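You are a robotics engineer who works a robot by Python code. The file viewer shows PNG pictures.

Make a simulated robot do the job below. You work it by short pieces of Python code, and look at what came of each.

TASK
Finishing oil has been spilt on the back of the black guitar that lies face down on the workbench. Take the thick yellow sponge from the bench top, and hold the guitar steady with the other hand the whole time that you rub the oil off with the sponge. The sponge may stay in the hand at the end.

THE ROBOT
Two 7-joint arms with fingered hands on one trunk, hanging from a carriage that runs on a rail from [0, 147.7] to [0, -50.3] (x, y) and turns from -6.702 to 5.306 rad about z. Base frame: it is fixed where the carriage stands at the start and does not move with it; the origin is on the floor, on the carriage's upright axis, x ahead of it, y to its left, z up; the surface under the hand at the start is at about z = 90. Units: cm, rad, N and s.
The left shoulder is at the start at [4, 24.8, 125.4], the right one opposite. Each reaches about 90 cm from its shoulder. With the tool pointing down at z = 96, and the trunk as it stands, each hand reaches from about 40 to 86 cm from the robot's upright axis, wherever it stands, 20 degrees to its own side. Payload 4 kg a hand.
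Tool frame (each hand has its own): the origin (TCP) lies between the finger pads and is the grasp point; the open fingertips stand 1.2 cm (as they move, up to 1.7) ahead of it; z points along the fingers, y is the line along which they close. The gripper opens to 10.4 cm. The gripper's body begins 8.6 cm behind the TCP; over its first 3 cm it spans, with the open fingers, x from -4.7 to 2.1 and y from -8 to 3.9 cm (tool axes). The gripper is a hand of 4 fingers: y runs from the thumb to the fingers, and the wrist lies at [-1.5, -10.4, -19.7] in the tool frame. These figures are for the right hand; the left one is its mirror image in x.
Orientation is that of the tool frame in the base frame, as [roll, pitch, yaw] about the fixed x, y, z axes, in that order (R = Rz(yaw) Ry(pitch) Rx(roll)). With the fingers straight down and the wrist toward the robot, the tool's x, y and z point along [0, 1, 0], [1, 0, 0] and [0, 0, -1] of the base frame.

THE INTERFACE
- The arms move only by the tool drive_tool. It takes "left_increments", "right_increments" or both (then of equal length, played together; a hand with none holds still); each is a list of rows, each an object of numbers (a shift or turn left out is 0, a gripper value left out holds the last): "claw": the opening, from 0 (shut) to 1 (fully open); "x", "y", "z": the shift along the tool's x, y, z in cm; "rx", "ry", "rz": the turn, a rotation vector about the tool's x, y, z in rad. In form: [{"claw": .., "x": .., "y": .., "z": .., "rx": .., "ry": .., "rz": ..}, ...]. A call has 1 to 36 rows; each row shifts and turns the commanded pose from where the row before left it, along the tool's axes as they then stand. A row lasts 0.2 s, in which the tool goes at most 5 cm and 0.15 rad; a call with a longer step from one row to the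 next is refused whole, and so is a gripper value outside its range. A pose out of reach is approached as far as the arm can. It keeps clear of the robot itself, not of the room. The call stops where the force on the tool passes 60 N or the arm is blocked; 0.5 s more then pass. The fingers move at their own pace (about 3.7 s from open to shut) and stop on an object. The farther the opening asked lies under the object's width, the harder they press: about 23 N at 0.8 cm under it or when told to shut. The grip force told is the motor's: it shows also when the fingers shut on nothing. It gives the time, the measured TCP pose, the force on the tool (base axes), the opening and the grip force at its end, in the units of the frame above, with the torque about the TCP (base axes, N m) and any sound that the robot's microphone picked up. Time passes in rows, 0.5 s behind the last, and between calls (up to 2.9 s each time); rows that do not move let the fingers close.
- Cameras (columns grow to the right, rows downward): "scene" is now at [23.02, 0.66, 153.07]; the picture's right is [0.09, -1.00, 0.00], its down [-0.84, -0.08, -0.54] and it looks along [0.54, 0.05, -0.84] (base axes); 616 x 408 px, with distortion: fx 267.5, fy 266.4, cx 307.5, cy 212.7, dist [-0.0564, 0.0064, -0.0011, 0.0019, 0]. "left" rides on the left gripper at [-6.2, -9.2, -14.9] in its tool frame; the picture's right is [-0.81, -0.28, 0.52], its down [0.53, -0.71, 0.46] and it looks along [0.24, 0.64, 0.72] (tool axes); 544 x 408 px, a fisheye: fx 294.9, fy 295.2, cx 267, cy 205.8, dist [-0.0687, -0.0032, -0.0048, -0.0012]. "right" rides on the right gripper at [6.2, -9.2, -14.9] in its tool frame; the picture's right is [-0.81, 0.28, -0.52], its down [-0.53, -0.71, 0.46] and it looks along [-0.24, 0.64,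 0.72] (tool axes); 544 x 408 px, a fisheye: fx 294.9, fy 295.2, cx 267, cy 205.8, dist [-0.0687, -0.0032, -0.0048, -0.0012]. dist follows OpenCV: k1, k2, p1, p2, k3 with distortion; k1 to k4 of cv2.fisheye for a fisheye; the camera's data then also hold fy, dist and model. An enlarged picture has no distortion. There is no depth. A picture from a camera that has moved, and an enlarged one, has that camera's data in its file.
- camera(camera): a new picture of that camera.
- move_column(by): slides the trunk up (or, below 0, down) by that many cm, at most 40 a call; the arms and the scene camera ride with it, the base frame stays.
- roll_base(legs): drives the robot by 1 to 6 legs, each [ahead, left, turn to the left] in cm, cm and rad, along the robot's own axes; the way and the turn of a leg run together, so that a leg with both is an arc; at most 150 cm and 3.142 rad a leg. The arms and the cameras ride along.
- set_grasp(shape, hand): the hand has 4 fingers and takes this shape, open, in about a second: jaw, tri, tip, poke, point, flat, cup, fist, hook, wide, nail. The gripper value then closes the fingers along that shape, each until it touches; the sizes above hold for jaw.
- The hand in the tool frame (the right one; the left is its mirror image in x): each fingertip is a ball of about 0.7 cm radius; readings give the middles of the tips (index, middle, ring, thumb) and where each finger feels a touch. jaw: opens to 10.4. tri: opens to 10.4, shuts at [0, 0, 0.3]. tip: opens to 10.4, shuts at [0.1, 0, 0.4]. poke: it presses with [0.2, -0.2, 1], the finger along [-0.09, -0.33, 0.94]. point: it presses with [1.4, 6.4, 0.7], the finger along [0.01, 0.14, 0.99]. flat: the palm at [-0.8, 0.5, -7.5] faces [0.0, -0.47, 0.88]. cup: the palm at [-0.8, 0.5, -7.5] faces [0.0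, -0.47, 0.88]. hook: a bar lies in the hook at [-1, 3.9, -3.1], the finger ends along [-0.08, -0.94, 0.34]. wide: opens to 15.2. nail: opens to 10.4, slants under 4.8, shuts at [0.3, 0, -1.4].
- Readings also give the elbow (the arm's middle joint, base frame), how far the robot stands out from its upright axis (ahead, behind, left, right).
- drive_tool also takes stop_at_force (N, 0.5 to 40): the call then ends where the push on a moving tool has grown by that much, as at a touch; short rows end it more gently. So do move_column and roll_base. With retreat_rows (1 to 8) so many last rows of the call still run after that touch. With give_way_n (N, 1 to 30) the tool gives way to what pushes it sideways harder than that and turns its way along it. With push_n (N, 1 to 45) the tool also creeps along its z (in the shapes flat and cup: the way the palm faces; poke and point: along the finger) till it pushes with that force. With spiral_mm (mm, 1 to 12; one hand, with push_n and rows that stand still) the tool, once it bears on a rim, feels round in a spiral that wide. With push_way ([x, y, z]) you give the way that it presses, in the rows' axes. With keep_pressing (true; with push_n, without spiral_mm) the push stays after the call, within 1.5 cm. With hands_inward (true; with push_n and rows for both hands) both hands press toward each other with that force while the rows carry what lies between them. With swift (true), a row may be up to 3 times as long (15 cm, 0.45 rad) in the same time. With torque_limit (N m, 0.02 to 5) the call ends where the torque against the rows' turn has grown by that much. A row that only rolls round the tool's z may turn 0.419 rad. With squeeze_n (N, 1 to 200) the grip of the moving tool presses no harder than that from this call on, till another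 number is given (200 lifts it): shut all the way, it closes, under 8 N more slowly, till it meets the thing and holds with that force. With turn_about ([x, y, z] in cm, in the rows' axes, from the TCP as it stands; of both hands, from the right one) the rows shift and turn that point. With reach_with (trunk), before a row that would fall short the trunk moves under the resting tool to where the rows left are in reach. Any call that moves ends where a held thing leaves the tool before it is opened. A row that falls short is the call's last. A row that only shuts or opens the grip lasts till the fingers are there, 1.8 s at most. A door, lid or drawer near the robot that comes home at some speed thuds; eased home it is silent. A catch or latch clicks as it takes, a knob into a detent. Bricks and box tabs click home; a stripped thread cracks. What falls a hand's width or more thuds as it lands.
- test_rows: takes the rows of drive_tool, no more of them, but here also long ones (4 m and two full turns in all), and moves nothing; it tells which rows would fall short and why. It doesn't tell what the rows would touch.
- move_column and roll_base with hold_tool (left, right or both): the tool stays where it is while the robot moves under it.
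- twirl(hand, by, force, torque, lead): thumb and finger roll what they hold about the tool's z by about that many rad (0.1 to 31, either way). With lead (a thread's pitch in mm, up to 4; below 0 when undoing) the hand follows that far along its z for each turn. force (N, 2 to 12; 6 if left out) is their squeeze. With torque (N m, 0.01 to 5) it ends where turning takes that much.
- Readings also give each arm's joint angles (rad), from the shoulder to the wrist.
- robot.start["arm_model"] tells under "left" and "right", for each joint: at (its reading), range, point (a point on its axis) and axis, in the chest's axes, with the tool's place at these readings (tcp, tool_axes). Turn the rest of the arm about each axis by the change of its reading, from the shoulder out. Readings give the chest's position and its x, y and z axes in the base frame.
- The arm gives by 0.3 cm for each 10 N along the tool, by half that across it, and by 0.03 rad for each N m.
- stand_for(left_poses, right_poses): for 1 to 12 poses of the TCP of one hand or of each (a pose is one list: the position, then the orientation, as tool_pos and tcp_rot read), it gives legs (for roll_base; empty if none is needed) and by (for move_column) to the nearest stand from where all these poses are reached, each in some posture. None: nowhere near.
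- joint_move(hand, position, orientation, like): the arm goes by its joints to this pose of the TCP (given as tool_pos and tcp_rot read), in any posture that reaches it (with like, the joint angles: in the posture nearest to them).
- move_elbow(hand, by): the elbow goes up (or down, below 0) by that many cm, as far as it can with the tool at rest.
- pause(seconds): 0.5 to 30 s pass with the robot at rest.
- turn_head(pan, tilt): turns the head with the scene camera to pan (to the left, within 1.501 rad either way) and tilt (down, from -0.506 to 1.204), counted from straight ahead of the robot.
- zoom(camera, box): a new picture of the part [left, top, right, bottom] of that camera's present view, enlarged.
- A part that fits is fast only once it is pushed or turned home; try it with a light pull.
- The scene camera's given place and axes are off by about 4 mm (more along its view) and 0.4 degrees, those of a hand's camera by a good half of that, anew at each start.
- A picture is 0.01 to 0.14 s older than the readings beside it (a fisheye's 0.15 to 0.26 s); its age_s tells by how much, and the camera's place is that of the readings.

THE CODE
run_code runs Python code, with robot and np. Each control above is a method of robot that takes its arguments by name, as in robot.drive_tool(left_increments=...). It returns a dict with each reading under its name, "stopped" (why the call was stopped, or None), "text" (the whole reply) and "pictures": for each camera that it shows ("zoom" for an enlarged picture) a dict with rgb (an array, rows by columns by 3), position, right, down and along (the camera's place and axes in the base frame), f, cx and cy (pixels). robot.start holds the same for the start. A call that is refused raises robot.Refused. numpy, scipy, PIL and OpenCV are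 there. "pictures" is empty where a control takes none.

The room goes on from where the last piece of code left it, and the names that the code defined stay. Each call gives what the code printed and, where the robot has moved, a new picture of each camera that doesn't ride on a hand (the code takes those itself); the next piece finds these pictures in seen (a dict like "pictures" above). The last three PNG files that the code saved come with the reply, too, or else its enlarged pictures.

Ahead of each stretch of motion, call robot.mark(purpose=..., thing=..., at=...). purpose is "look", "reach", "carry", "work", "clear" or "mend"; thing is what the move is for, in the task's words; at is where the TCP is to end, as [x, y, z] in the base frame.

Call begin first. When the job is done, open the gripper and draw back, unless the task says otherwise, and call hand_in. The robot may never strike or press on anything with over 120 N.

Request:
begin()

```text
The code runs in /workdir/runs/start0.
time: 0.0
left_tool_pos: [47.91, 22.61, 115.55]
left_tcp_rot: [3.141, 0.0, 1.57]
left_wrist_force: [-1.0, 0.1, -0.3]
left_moment: [0.0, 0.01, 0.01]
left_gripper_width: 10.37
left_gripper_force: 0.0
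left_shape: jaw
left_fingertips: [[-0.63, 5.79, 0.29], [1.1, 5.95, 0.4], [2.82, 6.03, 0.0], [-0.02, -5.89, 0.2]]
left_joint angles: [0.922, 0.855, -0.518, 2.243, 0.93, -1.871, 0.86]
left_elbow: [23.35, 48.24, 113.78]
right_tool_pos: [49.12, -20.03, 122.68]
right_tcp_rot: [-3.14, 0.0, 1.57]
right_wrist_force: [-0.3, -0.4, -0.3]
right_moment: [0.0, 0.0, 0.02]
right_gripper_width: 10.37
right_gripper_force: 0.0
right_shape: jaw
right_fingertips: [[0.65, 5.77, 0.31], [-1.07, 5.94, 0.38], [-2.75, 5.88, 0.01], [-0.02, -5.99, 0.19]]
right_joint angles: [1.374, 0.88, -0.831, 2.11, -1.993, 1.84, -2.162]
right_elbow: [26.32, -48.46, 122.93]
trunk travel left (down, up): [-53.6, 22.7]
robot x, y, heading: [0.17, 0.05, 0.002]
stands out: [56.7, 9.4, 56.4, 56.4]
chest position: [-0.07, -0.03, 125.35]
chest axes: [[1.0, 0.0, 0.0], [0.0, 1.0, 0.0], [0.0, 0.0, 1.0]]
head pan, tilt: [0.094, 0.997]
at 0 s; pictures: scene
```

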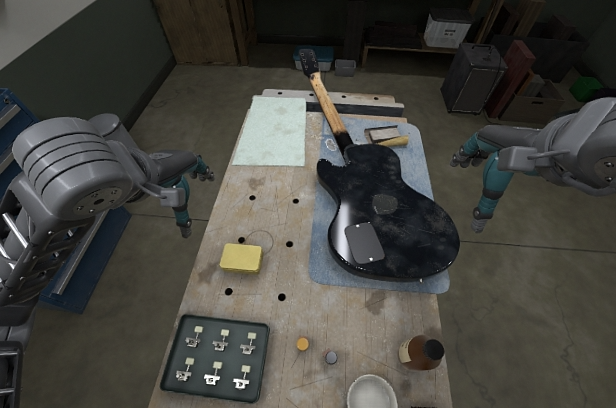

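```python
from PIL import Image
import cv2, json
print(robot.start.keys())
print(robot.start['arm_model'])
def save(p,name,scale=1):
    im=Image.fromarray(np.asarray(p['rgb']).astype(np.uint8))
    if scale!=1: im=im.resize((int(im.width*scale),int(im.height*scale)),Image.LANCZOS)
    im.save(name)
def info(p): print({k:v for k,v in p.items() if k!='rgb'}, p['rgb'].shape)
S0=robot.camera(camera='scene')['pictures']['scene']; info(S0)
Z1=robot.zoom(camera='scene',box=[290,130,490,300])['pictures']['zoom']; info(Z1); save(Z1,'z1.png')
Z2=robot.zoom(camera='scene',box=[195,215,305,300])['pictures']['zoom']; info(Z2); save(Z2,'z2.png')
save(S0,'s0.png',2)
```

```text
dict_keys(['stopped', 'text', 'time', 'left_tool_pos', 'left_tcp_rot', 'left_wrist_force', 'left_moment', 'left_gripper_width', 'left_gripper_force', 'left_shape', 'left_fingertips', 'left_joint angles', 'left_elbow', 'right_tool_pos', 'right_tcp_rot', 'right_wrist_force', 'right_moment', 'right_gripper_width', 'right_gripper_force', 'right_shape', 'right_fingertips', 'right_joint angles', 'right_elbow', 'trunk travel left (down, up)', 'robot x, y, heading', 'stands out', 'chest position', 'chest axes', 'head pan, tilt', 'pictures', 'arm_model'])
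{'left': {'at': [0.92084, 0.85573, -0.51819, 2.24222, 0.92991, -1.87064, 0.85992], 'range': [[-1.15192, 2.96706], [-0.40143, 2.56563], [-2.56563, 2.56563], [0.03491, 2.51327], [-2.86234, 2.86234], [-2.00713, 2.00713], [-3.00197, 3.00197]], 'point': [[4.0, 17.65, 0.0], [4.0, 24.83, 0.0], [9.08, 32.18, -3.86], [23.47, 48.33, -11.44], [29.9, 41.38, -4.63], [37.55, 24.08, 9.97], [40.86, 24.08, 5.58]], 'axis': [[0.0, -1.0, 0.0], [0.6052, 0.0, 0.7961], [-0.522, -0.755, 0.3968], [0.2224, -0.5696, -0.7913], [-0.32, 0.724, -0.6111], [-0.6052, -0.6525, -0.456], [-0.6018, 0.0, 0.7986]], 'slides': [False, False, False, False, False, False, False], 'tcp': [48.0, 22.57, -9.75], 'tool_axes': [[0.0, 1.0, -0.0001], [1.0, 0.0, 0.0], [0.0, -0.0001, -1.0]]}, 'right': {'at': [1.3741, 0.87982, -0.83113, 2.11045, -1.99369, 1.83905, -2.16334], 'range': [[-1.15192, 2.96706], [-0.40143, 2.56563], [-2.56563, 2.56563], [0.03491, 2.51327], [-2.86234, 2.86234], [-2.00713, 2.00713], [-3.00197, 3.00197]], 'point': [[4.0, -17.65, 0.0], [4.0, -24.83, 0.0], [10.08, -32.33, -1.21], [26.4, -48.38, -2.35], [32.19, -40.68, 4.22], [38.66, -21.56, 17.03], [41.97, -21.56, 12.63]], 'axis': [[0.0, -1.0, 0.0], [-0.1954, 0.0, -0.9807], [0.6251, -0.7706, -0.1245], [-0.3651, -0.4296, 0.8259], [0.2707, 0.7998, 0.5357], [-0.6625, 0.5586, -0.4991], [0.6017, 0.0, -0.7987]], 'slides': [False, False, False, False, False, False, False], 'tcp': [49.1, -20.06, -2.7], 'tool_axes': [[0.0002, 1.0, 0.0001], [1.0, -0.0002, -0.0001], [-0.0001, 0.0001, -1.0]]}}
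{'position': array([ 23.02,   0.66, 153.07]), 'right': array([ 0.094 , -0.9956,  0.    ]), 'down': array([-0.8363, -0.079 , -0.5426]), 'along': array([ 0.5402,  0.051 , -0.84  ]), 'f': 267.5, 'cx': 307.5, 'cy': 212.7, 'fy': 266.4, 'dist': array([-0.0564,  0.0064, -0.0011,  0.0019,  0.    ]), 'model': 'radial', 'age_s': 0.087} (408, 616, 3)
{'position': array([ 23.02,   0.66, 153.07]), 'right': array([ 0.094 , -0.9956,  0.    ]), 'down': array([-0.8363, -0.079 , -0.5426]), 'along': array([ 0.5402,  0.051 , -0.84  ]), 'f': 624.7, 'cx': 109.2, 'cy': 199.1, 'age_s': 0.087} (411, 616, 3)
{'position': array([ 23.02,   0.66, 153.07]), 'right': array([ 0.094 , -0.9956,  0.    ]), 'down': array([-0.8363, -0.079 , -0.5426]), 'along': array([ 0.5402,  0.051 , -0.84  ]), 'f': 1260.9, 'cx': 584.5, 'cy': -11.1, 'age_s': 0.087} (411, 616, 3)
at 0 s; pictures: z1.png, z2.png, s0.png
```

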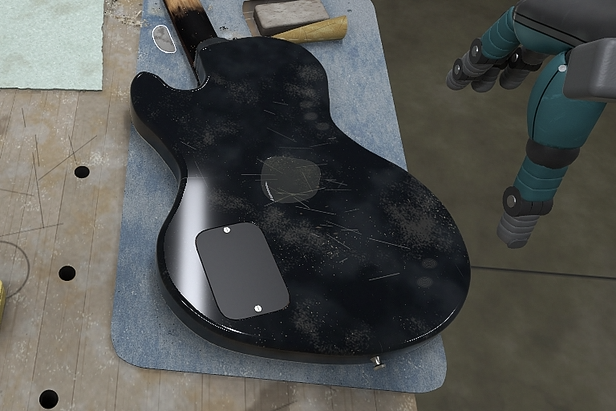

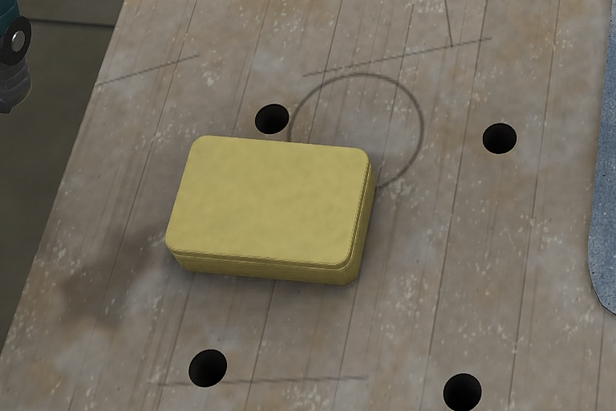

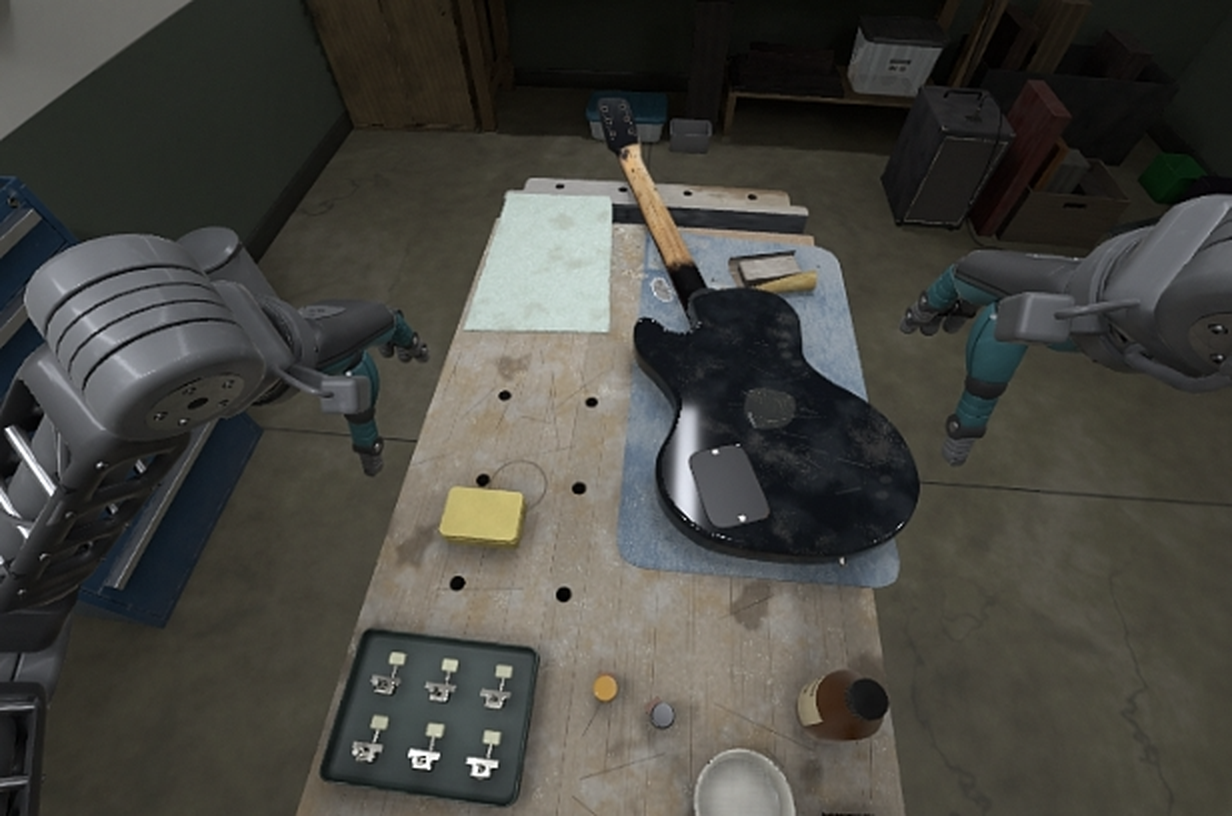

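```python
L0=robot.camera(camera='left')['pictures']['left']; info(L0); save(L0,'l0.png',2)
R0=robot.camera(camera='right')['pictures']['right']; info(R0); save(R0,'r0.png',2)
Z3=robot.zoom(camera='scene',box=[345,175,425,235])['pictures']['zoom']; info(Z3); save(Z3,'z3.png',2)
```

```text
{'position': array([ 38.71,  16.5 , 130.57]), 'right': array([-0.2752, -0.8099, -0.5179]), 'down': array([-0.7122,  0.5337, -0.456 ]), 'along': array([ 0.6457,  0.2434, -0.7237]), 'f': 294.9, 'cx': 267.0, 'cy': 205.8, 'fy': 295.2, 'dist': array([-0.0687, -0.0032, -0.0048, -0.0012]), 'model': 'fisheye', 'age_s': 0.204} (408, 544, 3)
{'position': array([ 39.8 , -13.84, 137.57]), 'right': array([ 0.2742, -0.8116,  0.5158]), 'down': array([-0.7126, -0.5317, -0.4577]), 'along': array([ 0.6458, -0.2421, -0.7241]), 'f': 294.9, 'cx': 267.0, 'cy': 205.8, 'fy': 295.2, 'dist': array([-0.0687, -0.0032, -0.0048, -0.0012]), 'model': 'fisheye', 'age_s': 0.181} (408, 544, 3)
{'position': array([ 23.02,   0.66, 153.07]), 'right': array([ 0.094 , -0.9956,  0.    ]), 'down': array([-0.8363, -0.079 , -0.5426]), 'along': array([ 0.5402,  0.051 , -0.84  ]), 'f': 1806.2, 'cx': -219.0, 'cy': 257.5, 'age_s': 0.087} (411, 616, 3)
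at 0 s; pictures: l0.png, r0.png, z3.png
```

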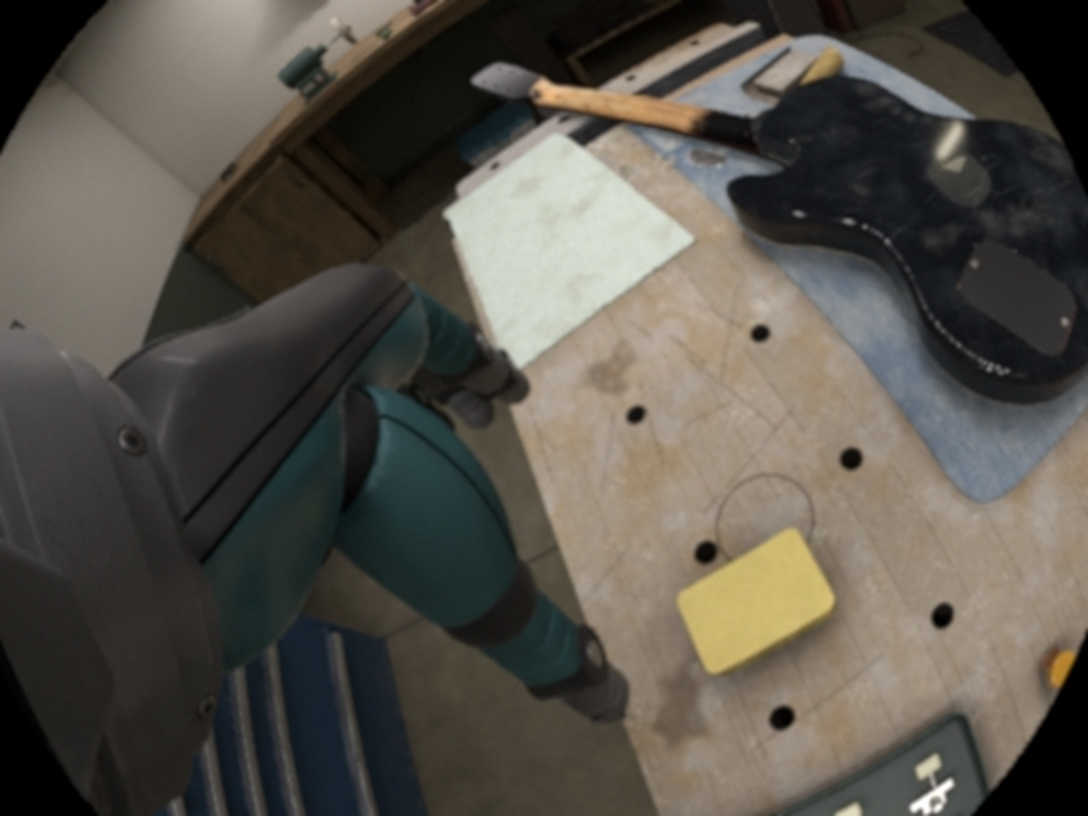

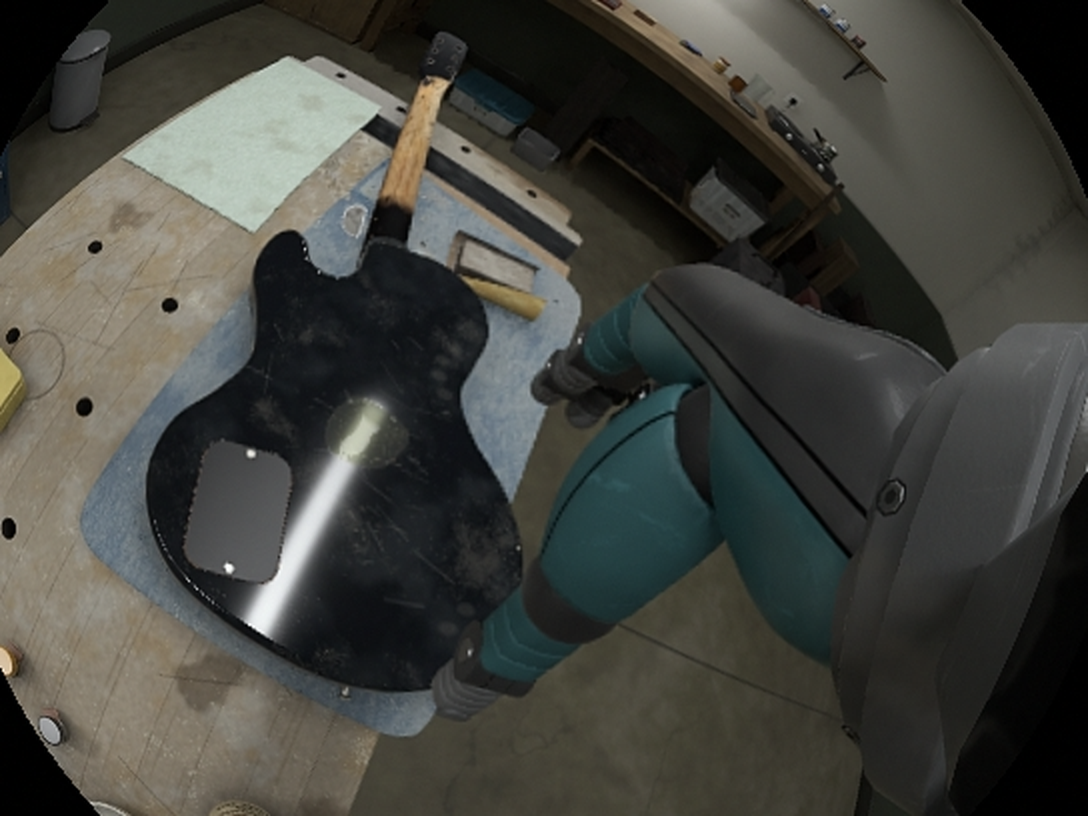

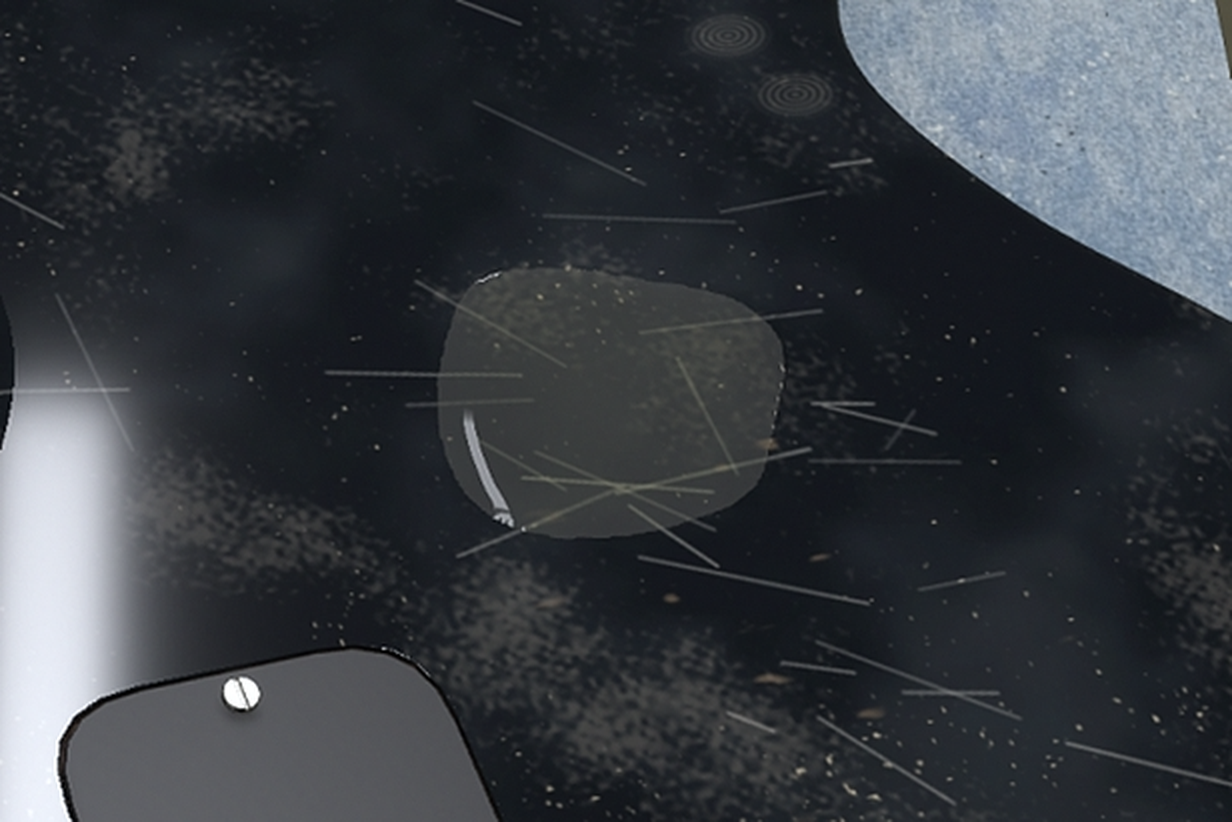

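```python
from scipy.spatial.transform import Rotation as Rot
def Kof(p): return np.array([[p['f'],0,p['cx']],[0,p.get('fy',p['f']),p['cy']],[0,0,1.]])
def ray(p,u,v):
    K=Kof(p); pt=np.array([[[u,v]]],float)
    m=p.get('model')
    if m=='fisheye': x,y=cv2.fisheye.undistortPoints(pt,K,np.array(p['dist'],float))[0,0]
    elif m=='radial': x,y=cv2.undistortPoints(pt,K,np.array(p['dist'],float))[0,0]
    else: x,y=(u-K[0,2])/K[0,0],(v-K[1,2])/K[1,1]
    d=x*np.array(p['right'])+y*np.array(p['down'])+np.array(p['along'])
    return np.array(p['position'],float), d/np.linalg.norm(d)
def proj(p,X):
    X=np.atleast_2d(np.array(X,float))-p['position']
    C=np.stack([X@p['right'],X@p['down'],X@p['along']],1)
    K=Kof(p); m=p.get('model')
    if m=='fisheye': return cv2.fisheye.projectPoints(C[None],np.zeros(3),np.zeros(3),K,np.array(p['dist'],float))[0][0]
    if m=='radial': return cv2.projectPoints(C,np.zeros(3),np.zeros(3),K,np.array(p['dist'],float))[0][:,0]
    return np.stack([C[:,0]/C[:,2]*K[0,0]+K[0,2],C[:,1]/C[:,2]*K[1,1]+K[1,2]],1)
def onz(p,u,v,z):
    o,d=ray(p,u,v); return o+d*(z-o[2])/d[2]
def tri(*obs):
    A=np.zeros((3,3));b=np.zeros(3);rs=[ray(*o) for o in obs]
    for o,d in rs:
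        M=np.eye(3)-np.outer(d,d);A+=M;b+=M@o
    X=np.linalg.solve(A,b)
    return X.round(2),[round(float(np.linalg.norm(np.cross(X-o,d))),2) for o,d in rs]
h=lambda p,u,v:(p,(u+.5)/2-.5,(v+.5)/2-.5)
print('holes')
print(tri(h(S0,504,395),h(L0,636,414),h(R0,95,247)))
print(tri(h(S0,591,402),h(L0,760,333),h(R0,170,305)))
print(tri(h(S0,579,488),h(L0,851,458),h(R0,84,407)))
print(tri(h(S0,563,594),h(L0,942,615),h(R0,9,528)))
print(tri(h(S0,457,583),h(L0,782,717)))
print('screws')
print(tri(h(S0,715,452),h(L0,974,263),h(R0,251,454)))
print(tri(h(S0,742,518),h(L0,1065,322),h(R0,229,568)))
print('oil')
print(tri(h(S0,770,409),h(L0,960,180),h(R0,367,433)))
ZL=robot.zoom(camera='left',box=[320,245,440,355])['pictures']['zoom']; info(ZL); save(ZL,'zl.png',2)
Z2=robot.zoom(camera='scene',box=[208,232,275,280])['pictures']['zoom']; info(Z2); save(Z2,'z2.png',2)
```

```text
holes
(array([67.55, 21.41, 90.48]), [0.45, 0.4, 0.08])
(array([67.65,  8.71, 90.3 ]), [0.52, 0.4, 0.15])
(array([53.82,  8.7 , 90.16]), [0.53, 0.37, 0.24])
(array([39.96,  8.75, 89.78]), [0.47, 0.26, 0.3])
(array([40.29, 22.07, 87.19]), [0.04, 0.04])
screws
(array([57.58, -8.12, 95.91]), [0.55, 0.37, 0.27])
(array([ 48.91, -11.16,  95.9 ]), [0.5, 0.24, 0.33])
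oil
(array([ 65.18, -15.32,  95.32]), [0.67, 0.32, 0.4])
{'position': array([ 38.71,  16.5 , 130.57]), 'right': array([-0.2752, -0.8099, -0.5179]), 'down': array([-0.7122,  0.5337, -0.456 ]), 'along': array([ 0.6457,  0.2434, -0.7237]), 'f': 879.6, 'cx': -161.5, 'cy': -91.6, 'age_s': 0.204} (544, 544, 3)
{'position': array([ 23.02,   0.66, 153.07]), 'right': array([ 0.094 , -0.9956,  0.    ]), 'down': array([-0.8363, -0.079 , -0.5426]), 'along': array([ 0.5402,  0.051 , -0.84  ]), 'f': 2234.6, 'cx': 865.4, 'cy': -162.2, 'age_s': 0.087} (411, 616, 3)
at 0 s; pictures: zl.png, z2.png
```

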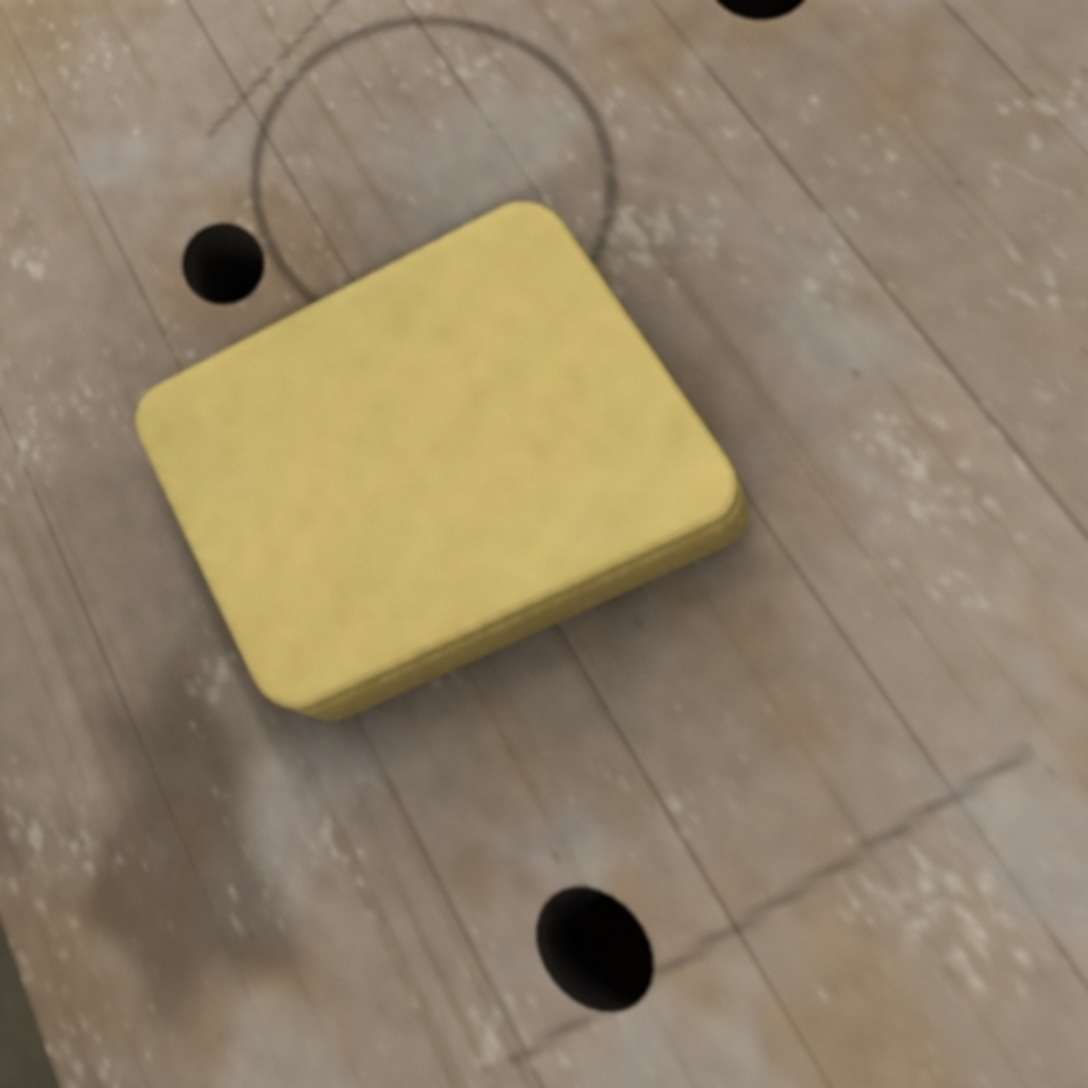

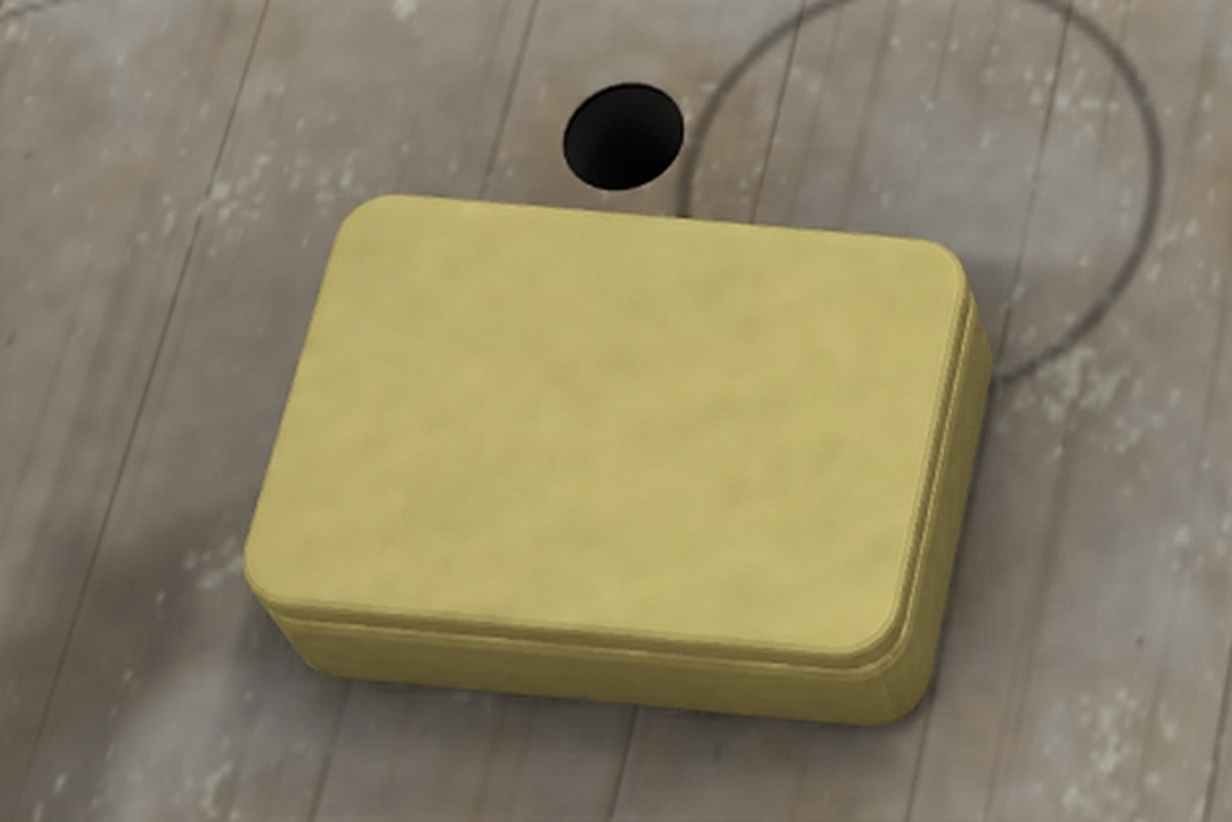

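```python
from scipy.optimize import least_squares
def cen(p,u,v,r=6,dark=True):
    g=np.asarray(p['rgb']).astype(float).mean(2)
    for _ in range(3):
        u0,v0=int(round(u)),int(round(v))
        ys,xs=np.mgrid[max(v0-r,0):v0+r+1,max(u0-r,0):min(u0+r+1,g.shape[1])]
        w=g[ys,xs]
        if dark: t=(w.min()+np.percentile(w,80))/2; w=np.clip(t-w,0,None)
        else: t=(w.max()+np.percentile(w,50))/2; w=np.clip(w-t,0,None)
        u,v=(xs*w).sum()/w.sum(),(ys*w).sum()/w.sum()
    return u,v
cams={'S':S0,'L':L0,'R':R0}
F=[('b',{'S':(504,395),'L':(636,414),'R':(95,247)}),
('b',{'S':(591,402),'L':(760,333),'R':(170,305)}),
('b',{'S':(579,488),'L':(851,458),'R':(84,407)}),
('b',{'S':(563,594),'L':(942,615),'R':(9,528)}),
('b',{'S':(457,583),'L':(782,717)}),
('b',{'S':(483,480),'L':(706,552),'R':(13,335)}),
('s',{'S':(715,452),'L':(974,263),'R':(251,454)}),
('s',{'S':(742,518),'L':(1065,322),'R':(229,568)})]
obs=[];X0=[]
for i,(k,d) in enumerate(F):
    oo=[]
    for c,(u,v) in d.items():
        u,v=cen(cams[c],u/2-.25,v/2-.25,7 if k=='b' else 3,k=='b'); obs.append((i,c,u,v)); oo.append((cams[c],u,v))
    X0.append(tri(*oo)[0])
def adj(p,x):
    q=dict(p);R=Rot.from_rotvec(x[3:6]).as_matrix()
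    q['position']=p['position']+x[:3]
    for k in('right','down','along'):q[k]=R@p[k]
    return q
def res(x):
    cs={c:adj(cams[c],x[6*j:6*j+6]) for j,c in enumerate('SLR')}
    zb=x[18];X=x[19:].reshape(-1,3);r=[]
    for i,c,u,v in obs: r+=list((proj(cs[c],X[i])[0]-[u,v])/0.4)
    for j,s in enumerate([1,.6,.6]):
        r+=list(x[6*j:6*j+3]/(0.35*s))+list(x[6*j+3:6*j+6]/(0.006*s))
    for i,(k,d) in enumerate(F):
        if k=='b': r.append((X[i,2]-zb)/0.02)
    r.append((zb-90)/0.5)
    return np.array(r)
sol=least_squares(res,np.r_[np.zeros(18),90,np.ravel(X0)])
print(sol.cost,sol.x[:18].reshape(3,6).round(4),sol.x[18]);print(sol.x[19:].reshape(-1,3).round(2))
xS,xL,xR=sol.x[:6],sol.x[6:12],sol.x[12:18]; zb=sol.x[18]
Z2a=adj(Z2,xS);ZLa=adj(ZL,xL)
for a,b in [((357,207),(141,398)),((952,251),(540,204)),((880,638),(733,502)),((256,593),(283,703))]:
    print(tri(h(Z2a,*a),h(ZLa,*b)))
print('bottom')
for a in [(335,677),(600,698),(870,724),(932,672),(992,370)]: print(onz(*h(Z2a,*a),zb).round(2))
for a in [(345,718),(725,547)]: print(onz(*h(ZLa,*a),zb).round(2))
for z in (93,93.5,94,94.5):
    print(z,[onz(*h(Z2a,*a),z)[:2].round(2).tolist() for a in [(290,600),(830,648),(897,600),(962,290),(920,240),(400,195),(335,240),(247,550)]])
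```

```text
2.7868090338962084 [[ 0.2736  0.2599 -0.0867  0.0039 -0.0039  0.0007]
 [-0.0691  0.0218 -0.1059 -0.      0.0024  0.0013]
 [-0.0295 -0.1154  0.1204 -0.0004 -0.0005 -0.0013]] 90.09522561937669
[[ 67.93  21.75  90.1 ]
 [ 67.92   8.93  90.1 ]
 [ 53.94   8.92  90.1 ]
 [ 40.     8.92  90.09]
 [ 40.03  21.69  90.1 ]
 [ 53.94  21.74  90.1 ]
 [ 57.72  -7.91  95.92]
 [ 49.03 -10.92  95.98]]
(array([50.91, 24.18, 93.22]), [0.1, 0.1])
(array([50.76, 15.26, 93.46]), [0.06, 0.06])
(array([45.  , 15.36, 92.75]), [0.14, 0.14])
(array([44.99, 24.32, 92.61]), [0.02, 0.02])
bottom
[44.74 23.77 90.1 ]
[44.79 19.82 90.1 ]
[44.77 15.8  90.1 ]
[45.64 15.05 90.1 ]
[50.46 15.06 90.1 ]
[44.71 23.85 90.1 ]
[44.7  15.95 90.1 ]
93 [[44.8, 23.65], [44.82, 15.89], [45.6, 15.1], [50.42, 15.08], [51.17, 15.86], [51.18, 23.73], [50.36, 24.5], [45.48, 24.46]]
93.5 [[44.62, 23.46], [44.64, 15.77], [45.42, 14.98], [50.2, 14.97], [50.93, 15.73], [50.94, 23.54], [50.13, 24.3], [45.29, 24.26]]
94 [[44.44, 23.27], [44.46, 15.64], [45.23, 14.86], [49.97, 14.85], [50.7, 15.61], [50.71, 23.35], [49.91, 24.1], [45.11, 24.07]]
94.5 [[44.26, 23.08], [44.28, 15.52], [45.05, 14.74], [49.75, 14.73], [50.47, 15.48], [50.48, 23.16], [49.68, 23.91], [44.92, 23.87]]
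at 0 s; pictures: none, as the robot has not moved
```

```python
def topview(p,z,x0=35,x1=100,y0=-40,y1=15,s=16,grid=True,gain=1.0):
    xs=x1-np.arange(int((x1-x0)*s))/s; ys=y1-np.arange(int((y1-y0)*s))/s
    XX,YY=np.meshgrid(xs,ys,indexing='ij')
    uv=proj(p,np.stack([XX.ravel(),YY.ravel(),np.full(XX.size,z)],1)).reshape(XX.shape+(2,)).astype(np.float32)
    im=cv2.remap(np.asarray(p['rgb']).astype(np.uint8),uv[...,0],uv[...,1],cv2.INTER_CUBIC)
    im=np.clip(im*gain,0,255).astype(np.uint8)
    if grid:
        for x in range(int(np.ceil(x0/5)*5),int(x1)+1,5):
            r=int((x1-x)*s); cv2.putText(im,str(x),(2,r-2),0,0.45,(255,255,0),1)
            for y in range(int(np.ceil(y0/5)*5),int(y1)+1,5):
                c=int((y1-y)*s); cv2.drawMarker(im,(c,r),(255,60,60),cv2.MARKER_CROSS,7,1)
                cv2.putText(im,str(y),(c+2,14),0,0.45,(255,255,0),1)
    return im
Z1b=robot.zoom(camera='scene',box=[300,130,480,295])['pictures']['zoom']
a=topview(adj(Z1b,xS),95.6);b=topview(adj(R0,xR),95.6)
Image.fromarray(np.hstack([a,b])).save('top.png')
ZR=robot.zoom(camera='right',box=[145,180,225,255])['pictures']['zoom']; save(ZR,'zr.png',2)
Z3a=adj(Z3,xS)
oil=np.array([onz(*h(Z3a,*a),95.6) for a in [(490,272),(570,267),(700,287),(770,322),(785,370),(765,480),(700,517),(590,538),(505,523),(450,470),(438,390),(455,310)]]);print(oil.round(1),oil.mean(0))
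```

```text
[[ 67.9 -13.1  95.6]
 [ 68.2 -14.7  95.6]
 [ 68.  -17.2  95.6]
 [ 67.2 -18.5  95.6]
 [ 66.1 -18.7  95.6]
 [ 63.4 -18.1  95.6]
 [ 62.5 -16.8  95.6]
 [ 61.8 -14.7  95.6]
 [ 62.  -13.1  95.6]
 [ 63.1 -12.1  95.6]
 [ 65.  -12.   95.6]
 [ 66.9 -12.4  95.6]] [ 65.18105597 -15.10242683  95.6       ]
at 0 s; pictures: top.png, zr.png
```

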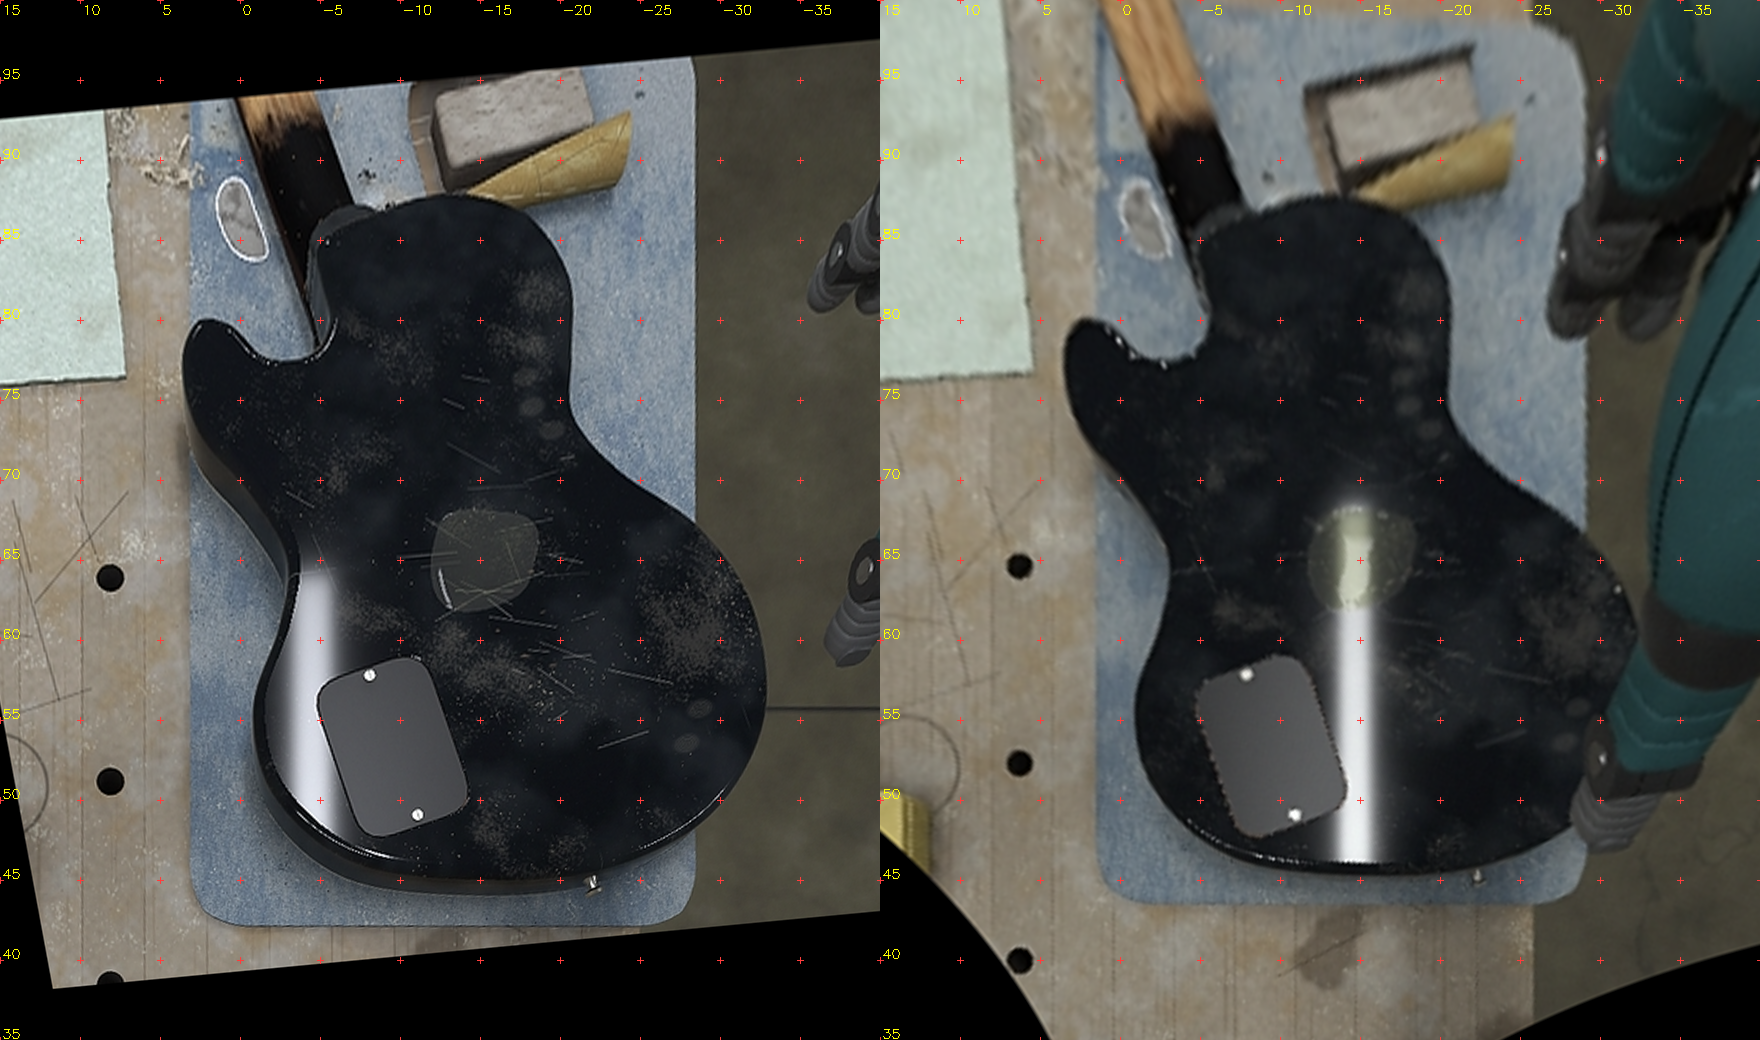

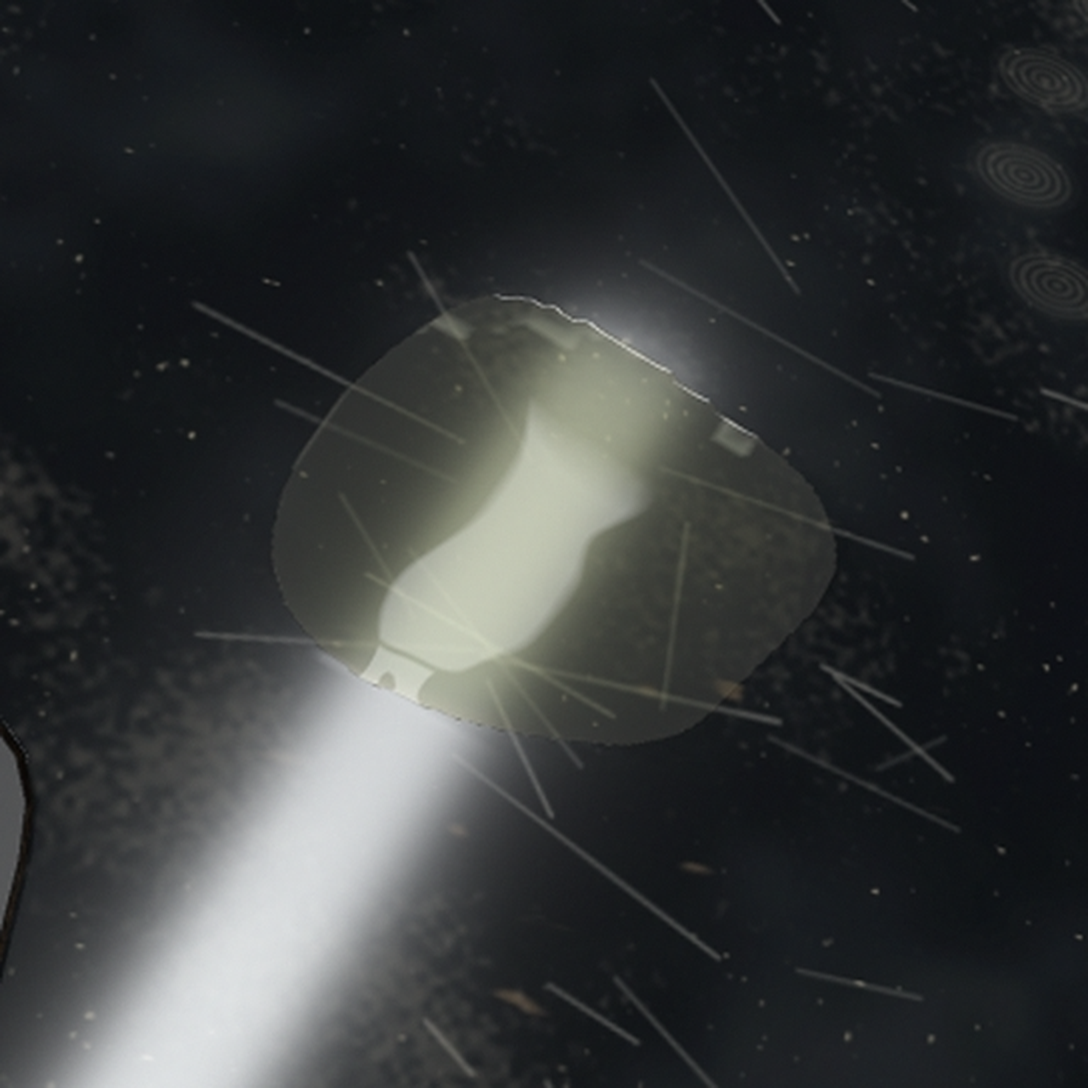

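```python
def Rdown(az):
    a=np.radians(az); y=np.array([np.cos(a),np.sin(a),0]); z=np.array([0,0,-1.]); return np.stack([np.cross(y,z),y,z],1)
def pose(r,hand): return np.array(r[hand+'_tool_pos'],float),Rot.from_euler('xyz',r[hand+'_tcp_rot']).as_matrix()
def rows_from(p0,R0_,poses,claws=None):
    rows=[];p,R=p0,R0_
    for i,(q,Q) in enumerate(poses):
        d=R.T@(q-p); w=Rot.from_matrix(R.T@Q).as_rotvec()
        r=dict(x=float(d[0]),y=float(d[1]),z=float(d[2]),rx=float(w[0]),ry=float(w[1]),rz=float(w[2]))
        if claws is not None: r['claw']=float(claws[i])
        rows.append(r);p,R=q,Q
    return rows
def bez(P,t):
    P=[np.array(p,float) for p in P]
    while len(P)>1: P=[a*(1-t)+b*t for a,b in zip(P,P[1:])]
    return P[0]
def path(P,Ra,Rb,n,r0=0,r1=1):
    w=Rot.from_matrix(Ra.T@Rb).as_rotvec();out=[]
    for i in range(1,n+1):
        t=i/n;s=t*t*(3-2*t); k=np.clip((s-r0)/(r1-r0),0,1)
        out.append((bez(P,s),Ra@Rot.from_rotvec(w*k).as_matrix()))
    return out
st=robot.start
pl,Rl=pose(st,'left');pr,Rr=pose(st,'right')
G=np.array([47.9,19.4,92.7])
A=path([pl,[47.9,19.4,106],G],Rl,Rdown(0),12)
B=path([G,[47.9,19.4,110],[65.8,-14.9,112],[65.8,-14.9,98.2]],Rdown(0),Rdown(-65),20,0.1,0.95)
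print(robot.test_rows(left_increments=rows_from(pl,Rl,A+B))['text'])
H=np.array([51.0,-23.0,97.2])
C=path([pr,[51,-23,110],H],Rr,Rdown(25),32)
print(robot.test_rows(left_increments=rows_from(pl,Rl,A+B),right_increments=rows_from(pr,Rr,C))['text'])
S0a=adj(S0,xS)
print('bench edge',onz(*h(S0a,876,600),zb),'mat',onz(*h(S0a,897,560),zb),'bottle',onz(*h(S0a,830,705),zb+2),onz(*h(S0a,866,700),zb+12))
```

```text
every row is in reach
left fingertips at the last pose, as now bent (base frame): [[67.8, -20.4, 98.0], [69.4, -19.8, 97.9], [71.0, -19.2, 98.3], [63.4, -9.6, 98.1]]
every row is in reach
left fingertips at the last pose, as now bent (base frame): [[67.8, -20.4, 98.0], [69.4, -19.8, 97.9], [71.0, -19.2, 98.3], [63.4, -9.6, 98.1]]
right fingertips at the last pose, as now bent (base frame): [[56.0, -20.0, 96.9], [56.8, -21.5, 96.8], [57.5, -23.1, 97.2], [45.6, -25.5, 97.0]]
bench edge [ 42.52554377 -27.65649951  90.09522562] mat [ 47.68705695 -31.02835731  90.09522562] bottle [ 30.50164628 -20.31682183  92.09522562] [ 29.95003143 -20.011262   102.09522562]
at 0 s; pictures: scene
```

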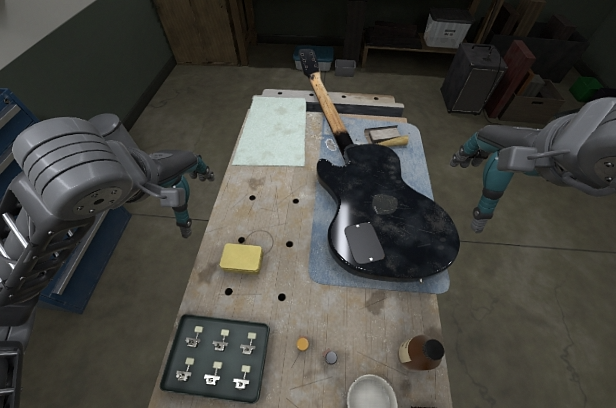

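```python
robot.mark(purpose='reach',thing='thick yellow sponge',at=G.tolist())
r=robot.drive_tool(left_increments=rows_from(pl,Rl,A,np.linspace(0.98,0.82,12)))
print(r['text'])
cl=(G.copy(),Rdown(0))
L1=robot.camera(camera='left')['pictures']['left']; save(L1,'l1.png',2)
Zs=robot.zoom(camera='scene',box=[190,205,300,300])['pictures']['zoom']; save(Zs,'zs.png',2)
```

```text
time: 2.9
left_tool_pos: [47.95, 19.42, 92.77]
left_tcp_rot: [3.141, 0.0, 1.57]
left_wrist_force: [0.0, -0.7, -0.3]
left_moment: [0.03, 0.02, -0.02]
left_gripper_width: 8.33
left_gripper_force: 0.1
left_shape: jaw
left_fingertips: [[-0.49, 5.06, 0.43], [1.05, 5.02, 0.42], [2.75, 5.02, 0.02], [-0.05, -5.03, 0.31]]
left_joint angles: [0.545, 0.92, -0.848, 2.203, 0.471, -1.393, 1.016]
left_elbow: [17.22, 49.27, 108.04]
right_tool_pos: [49.12, -20.03, 122.66]
right_tcp_rot: [-3.14, 0.0, 1.57]
right_wrist_force: [-0.4, -0.1, -0.3]
right_moment: [0.01, 0.0, 0.02]
right_gripper_width: 10.37
right_gripper_force: 0.0
right_shape: jaw
right_fingertips: [[0.65, 5.77, 0.31], [-1.07, 5.94, 0.38], [-2.75, 5.88, 0.01], [-0.02, -5.99, 0.19]]
right_joint angles: [1.374, 0.88, -0.831, 2.11, -1.993, 1.838, -2.162]
right_elbow: [26.32, -48.46, 122.93]
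left joints allow a turn about the tool's z of: [4.014, -1.745]
trunk travel left (down, up): [-53.6, 22.7]
robot x, y, heading: [0.17, 0.05, 0.002]
stands out: [56.7, 9.4, 57.0, 56.4]
chest position: [-0.07, -0.03, 125.37]
chest axes: [[1.0, 0.0, -0.0001], [0.0, 1.0, 0.0], [0.0001, 0.0, 1.0]]
head pan, tilt: [0.094, 0.997]
at 3 s; pictures: scene, l1.png, zs.png
```

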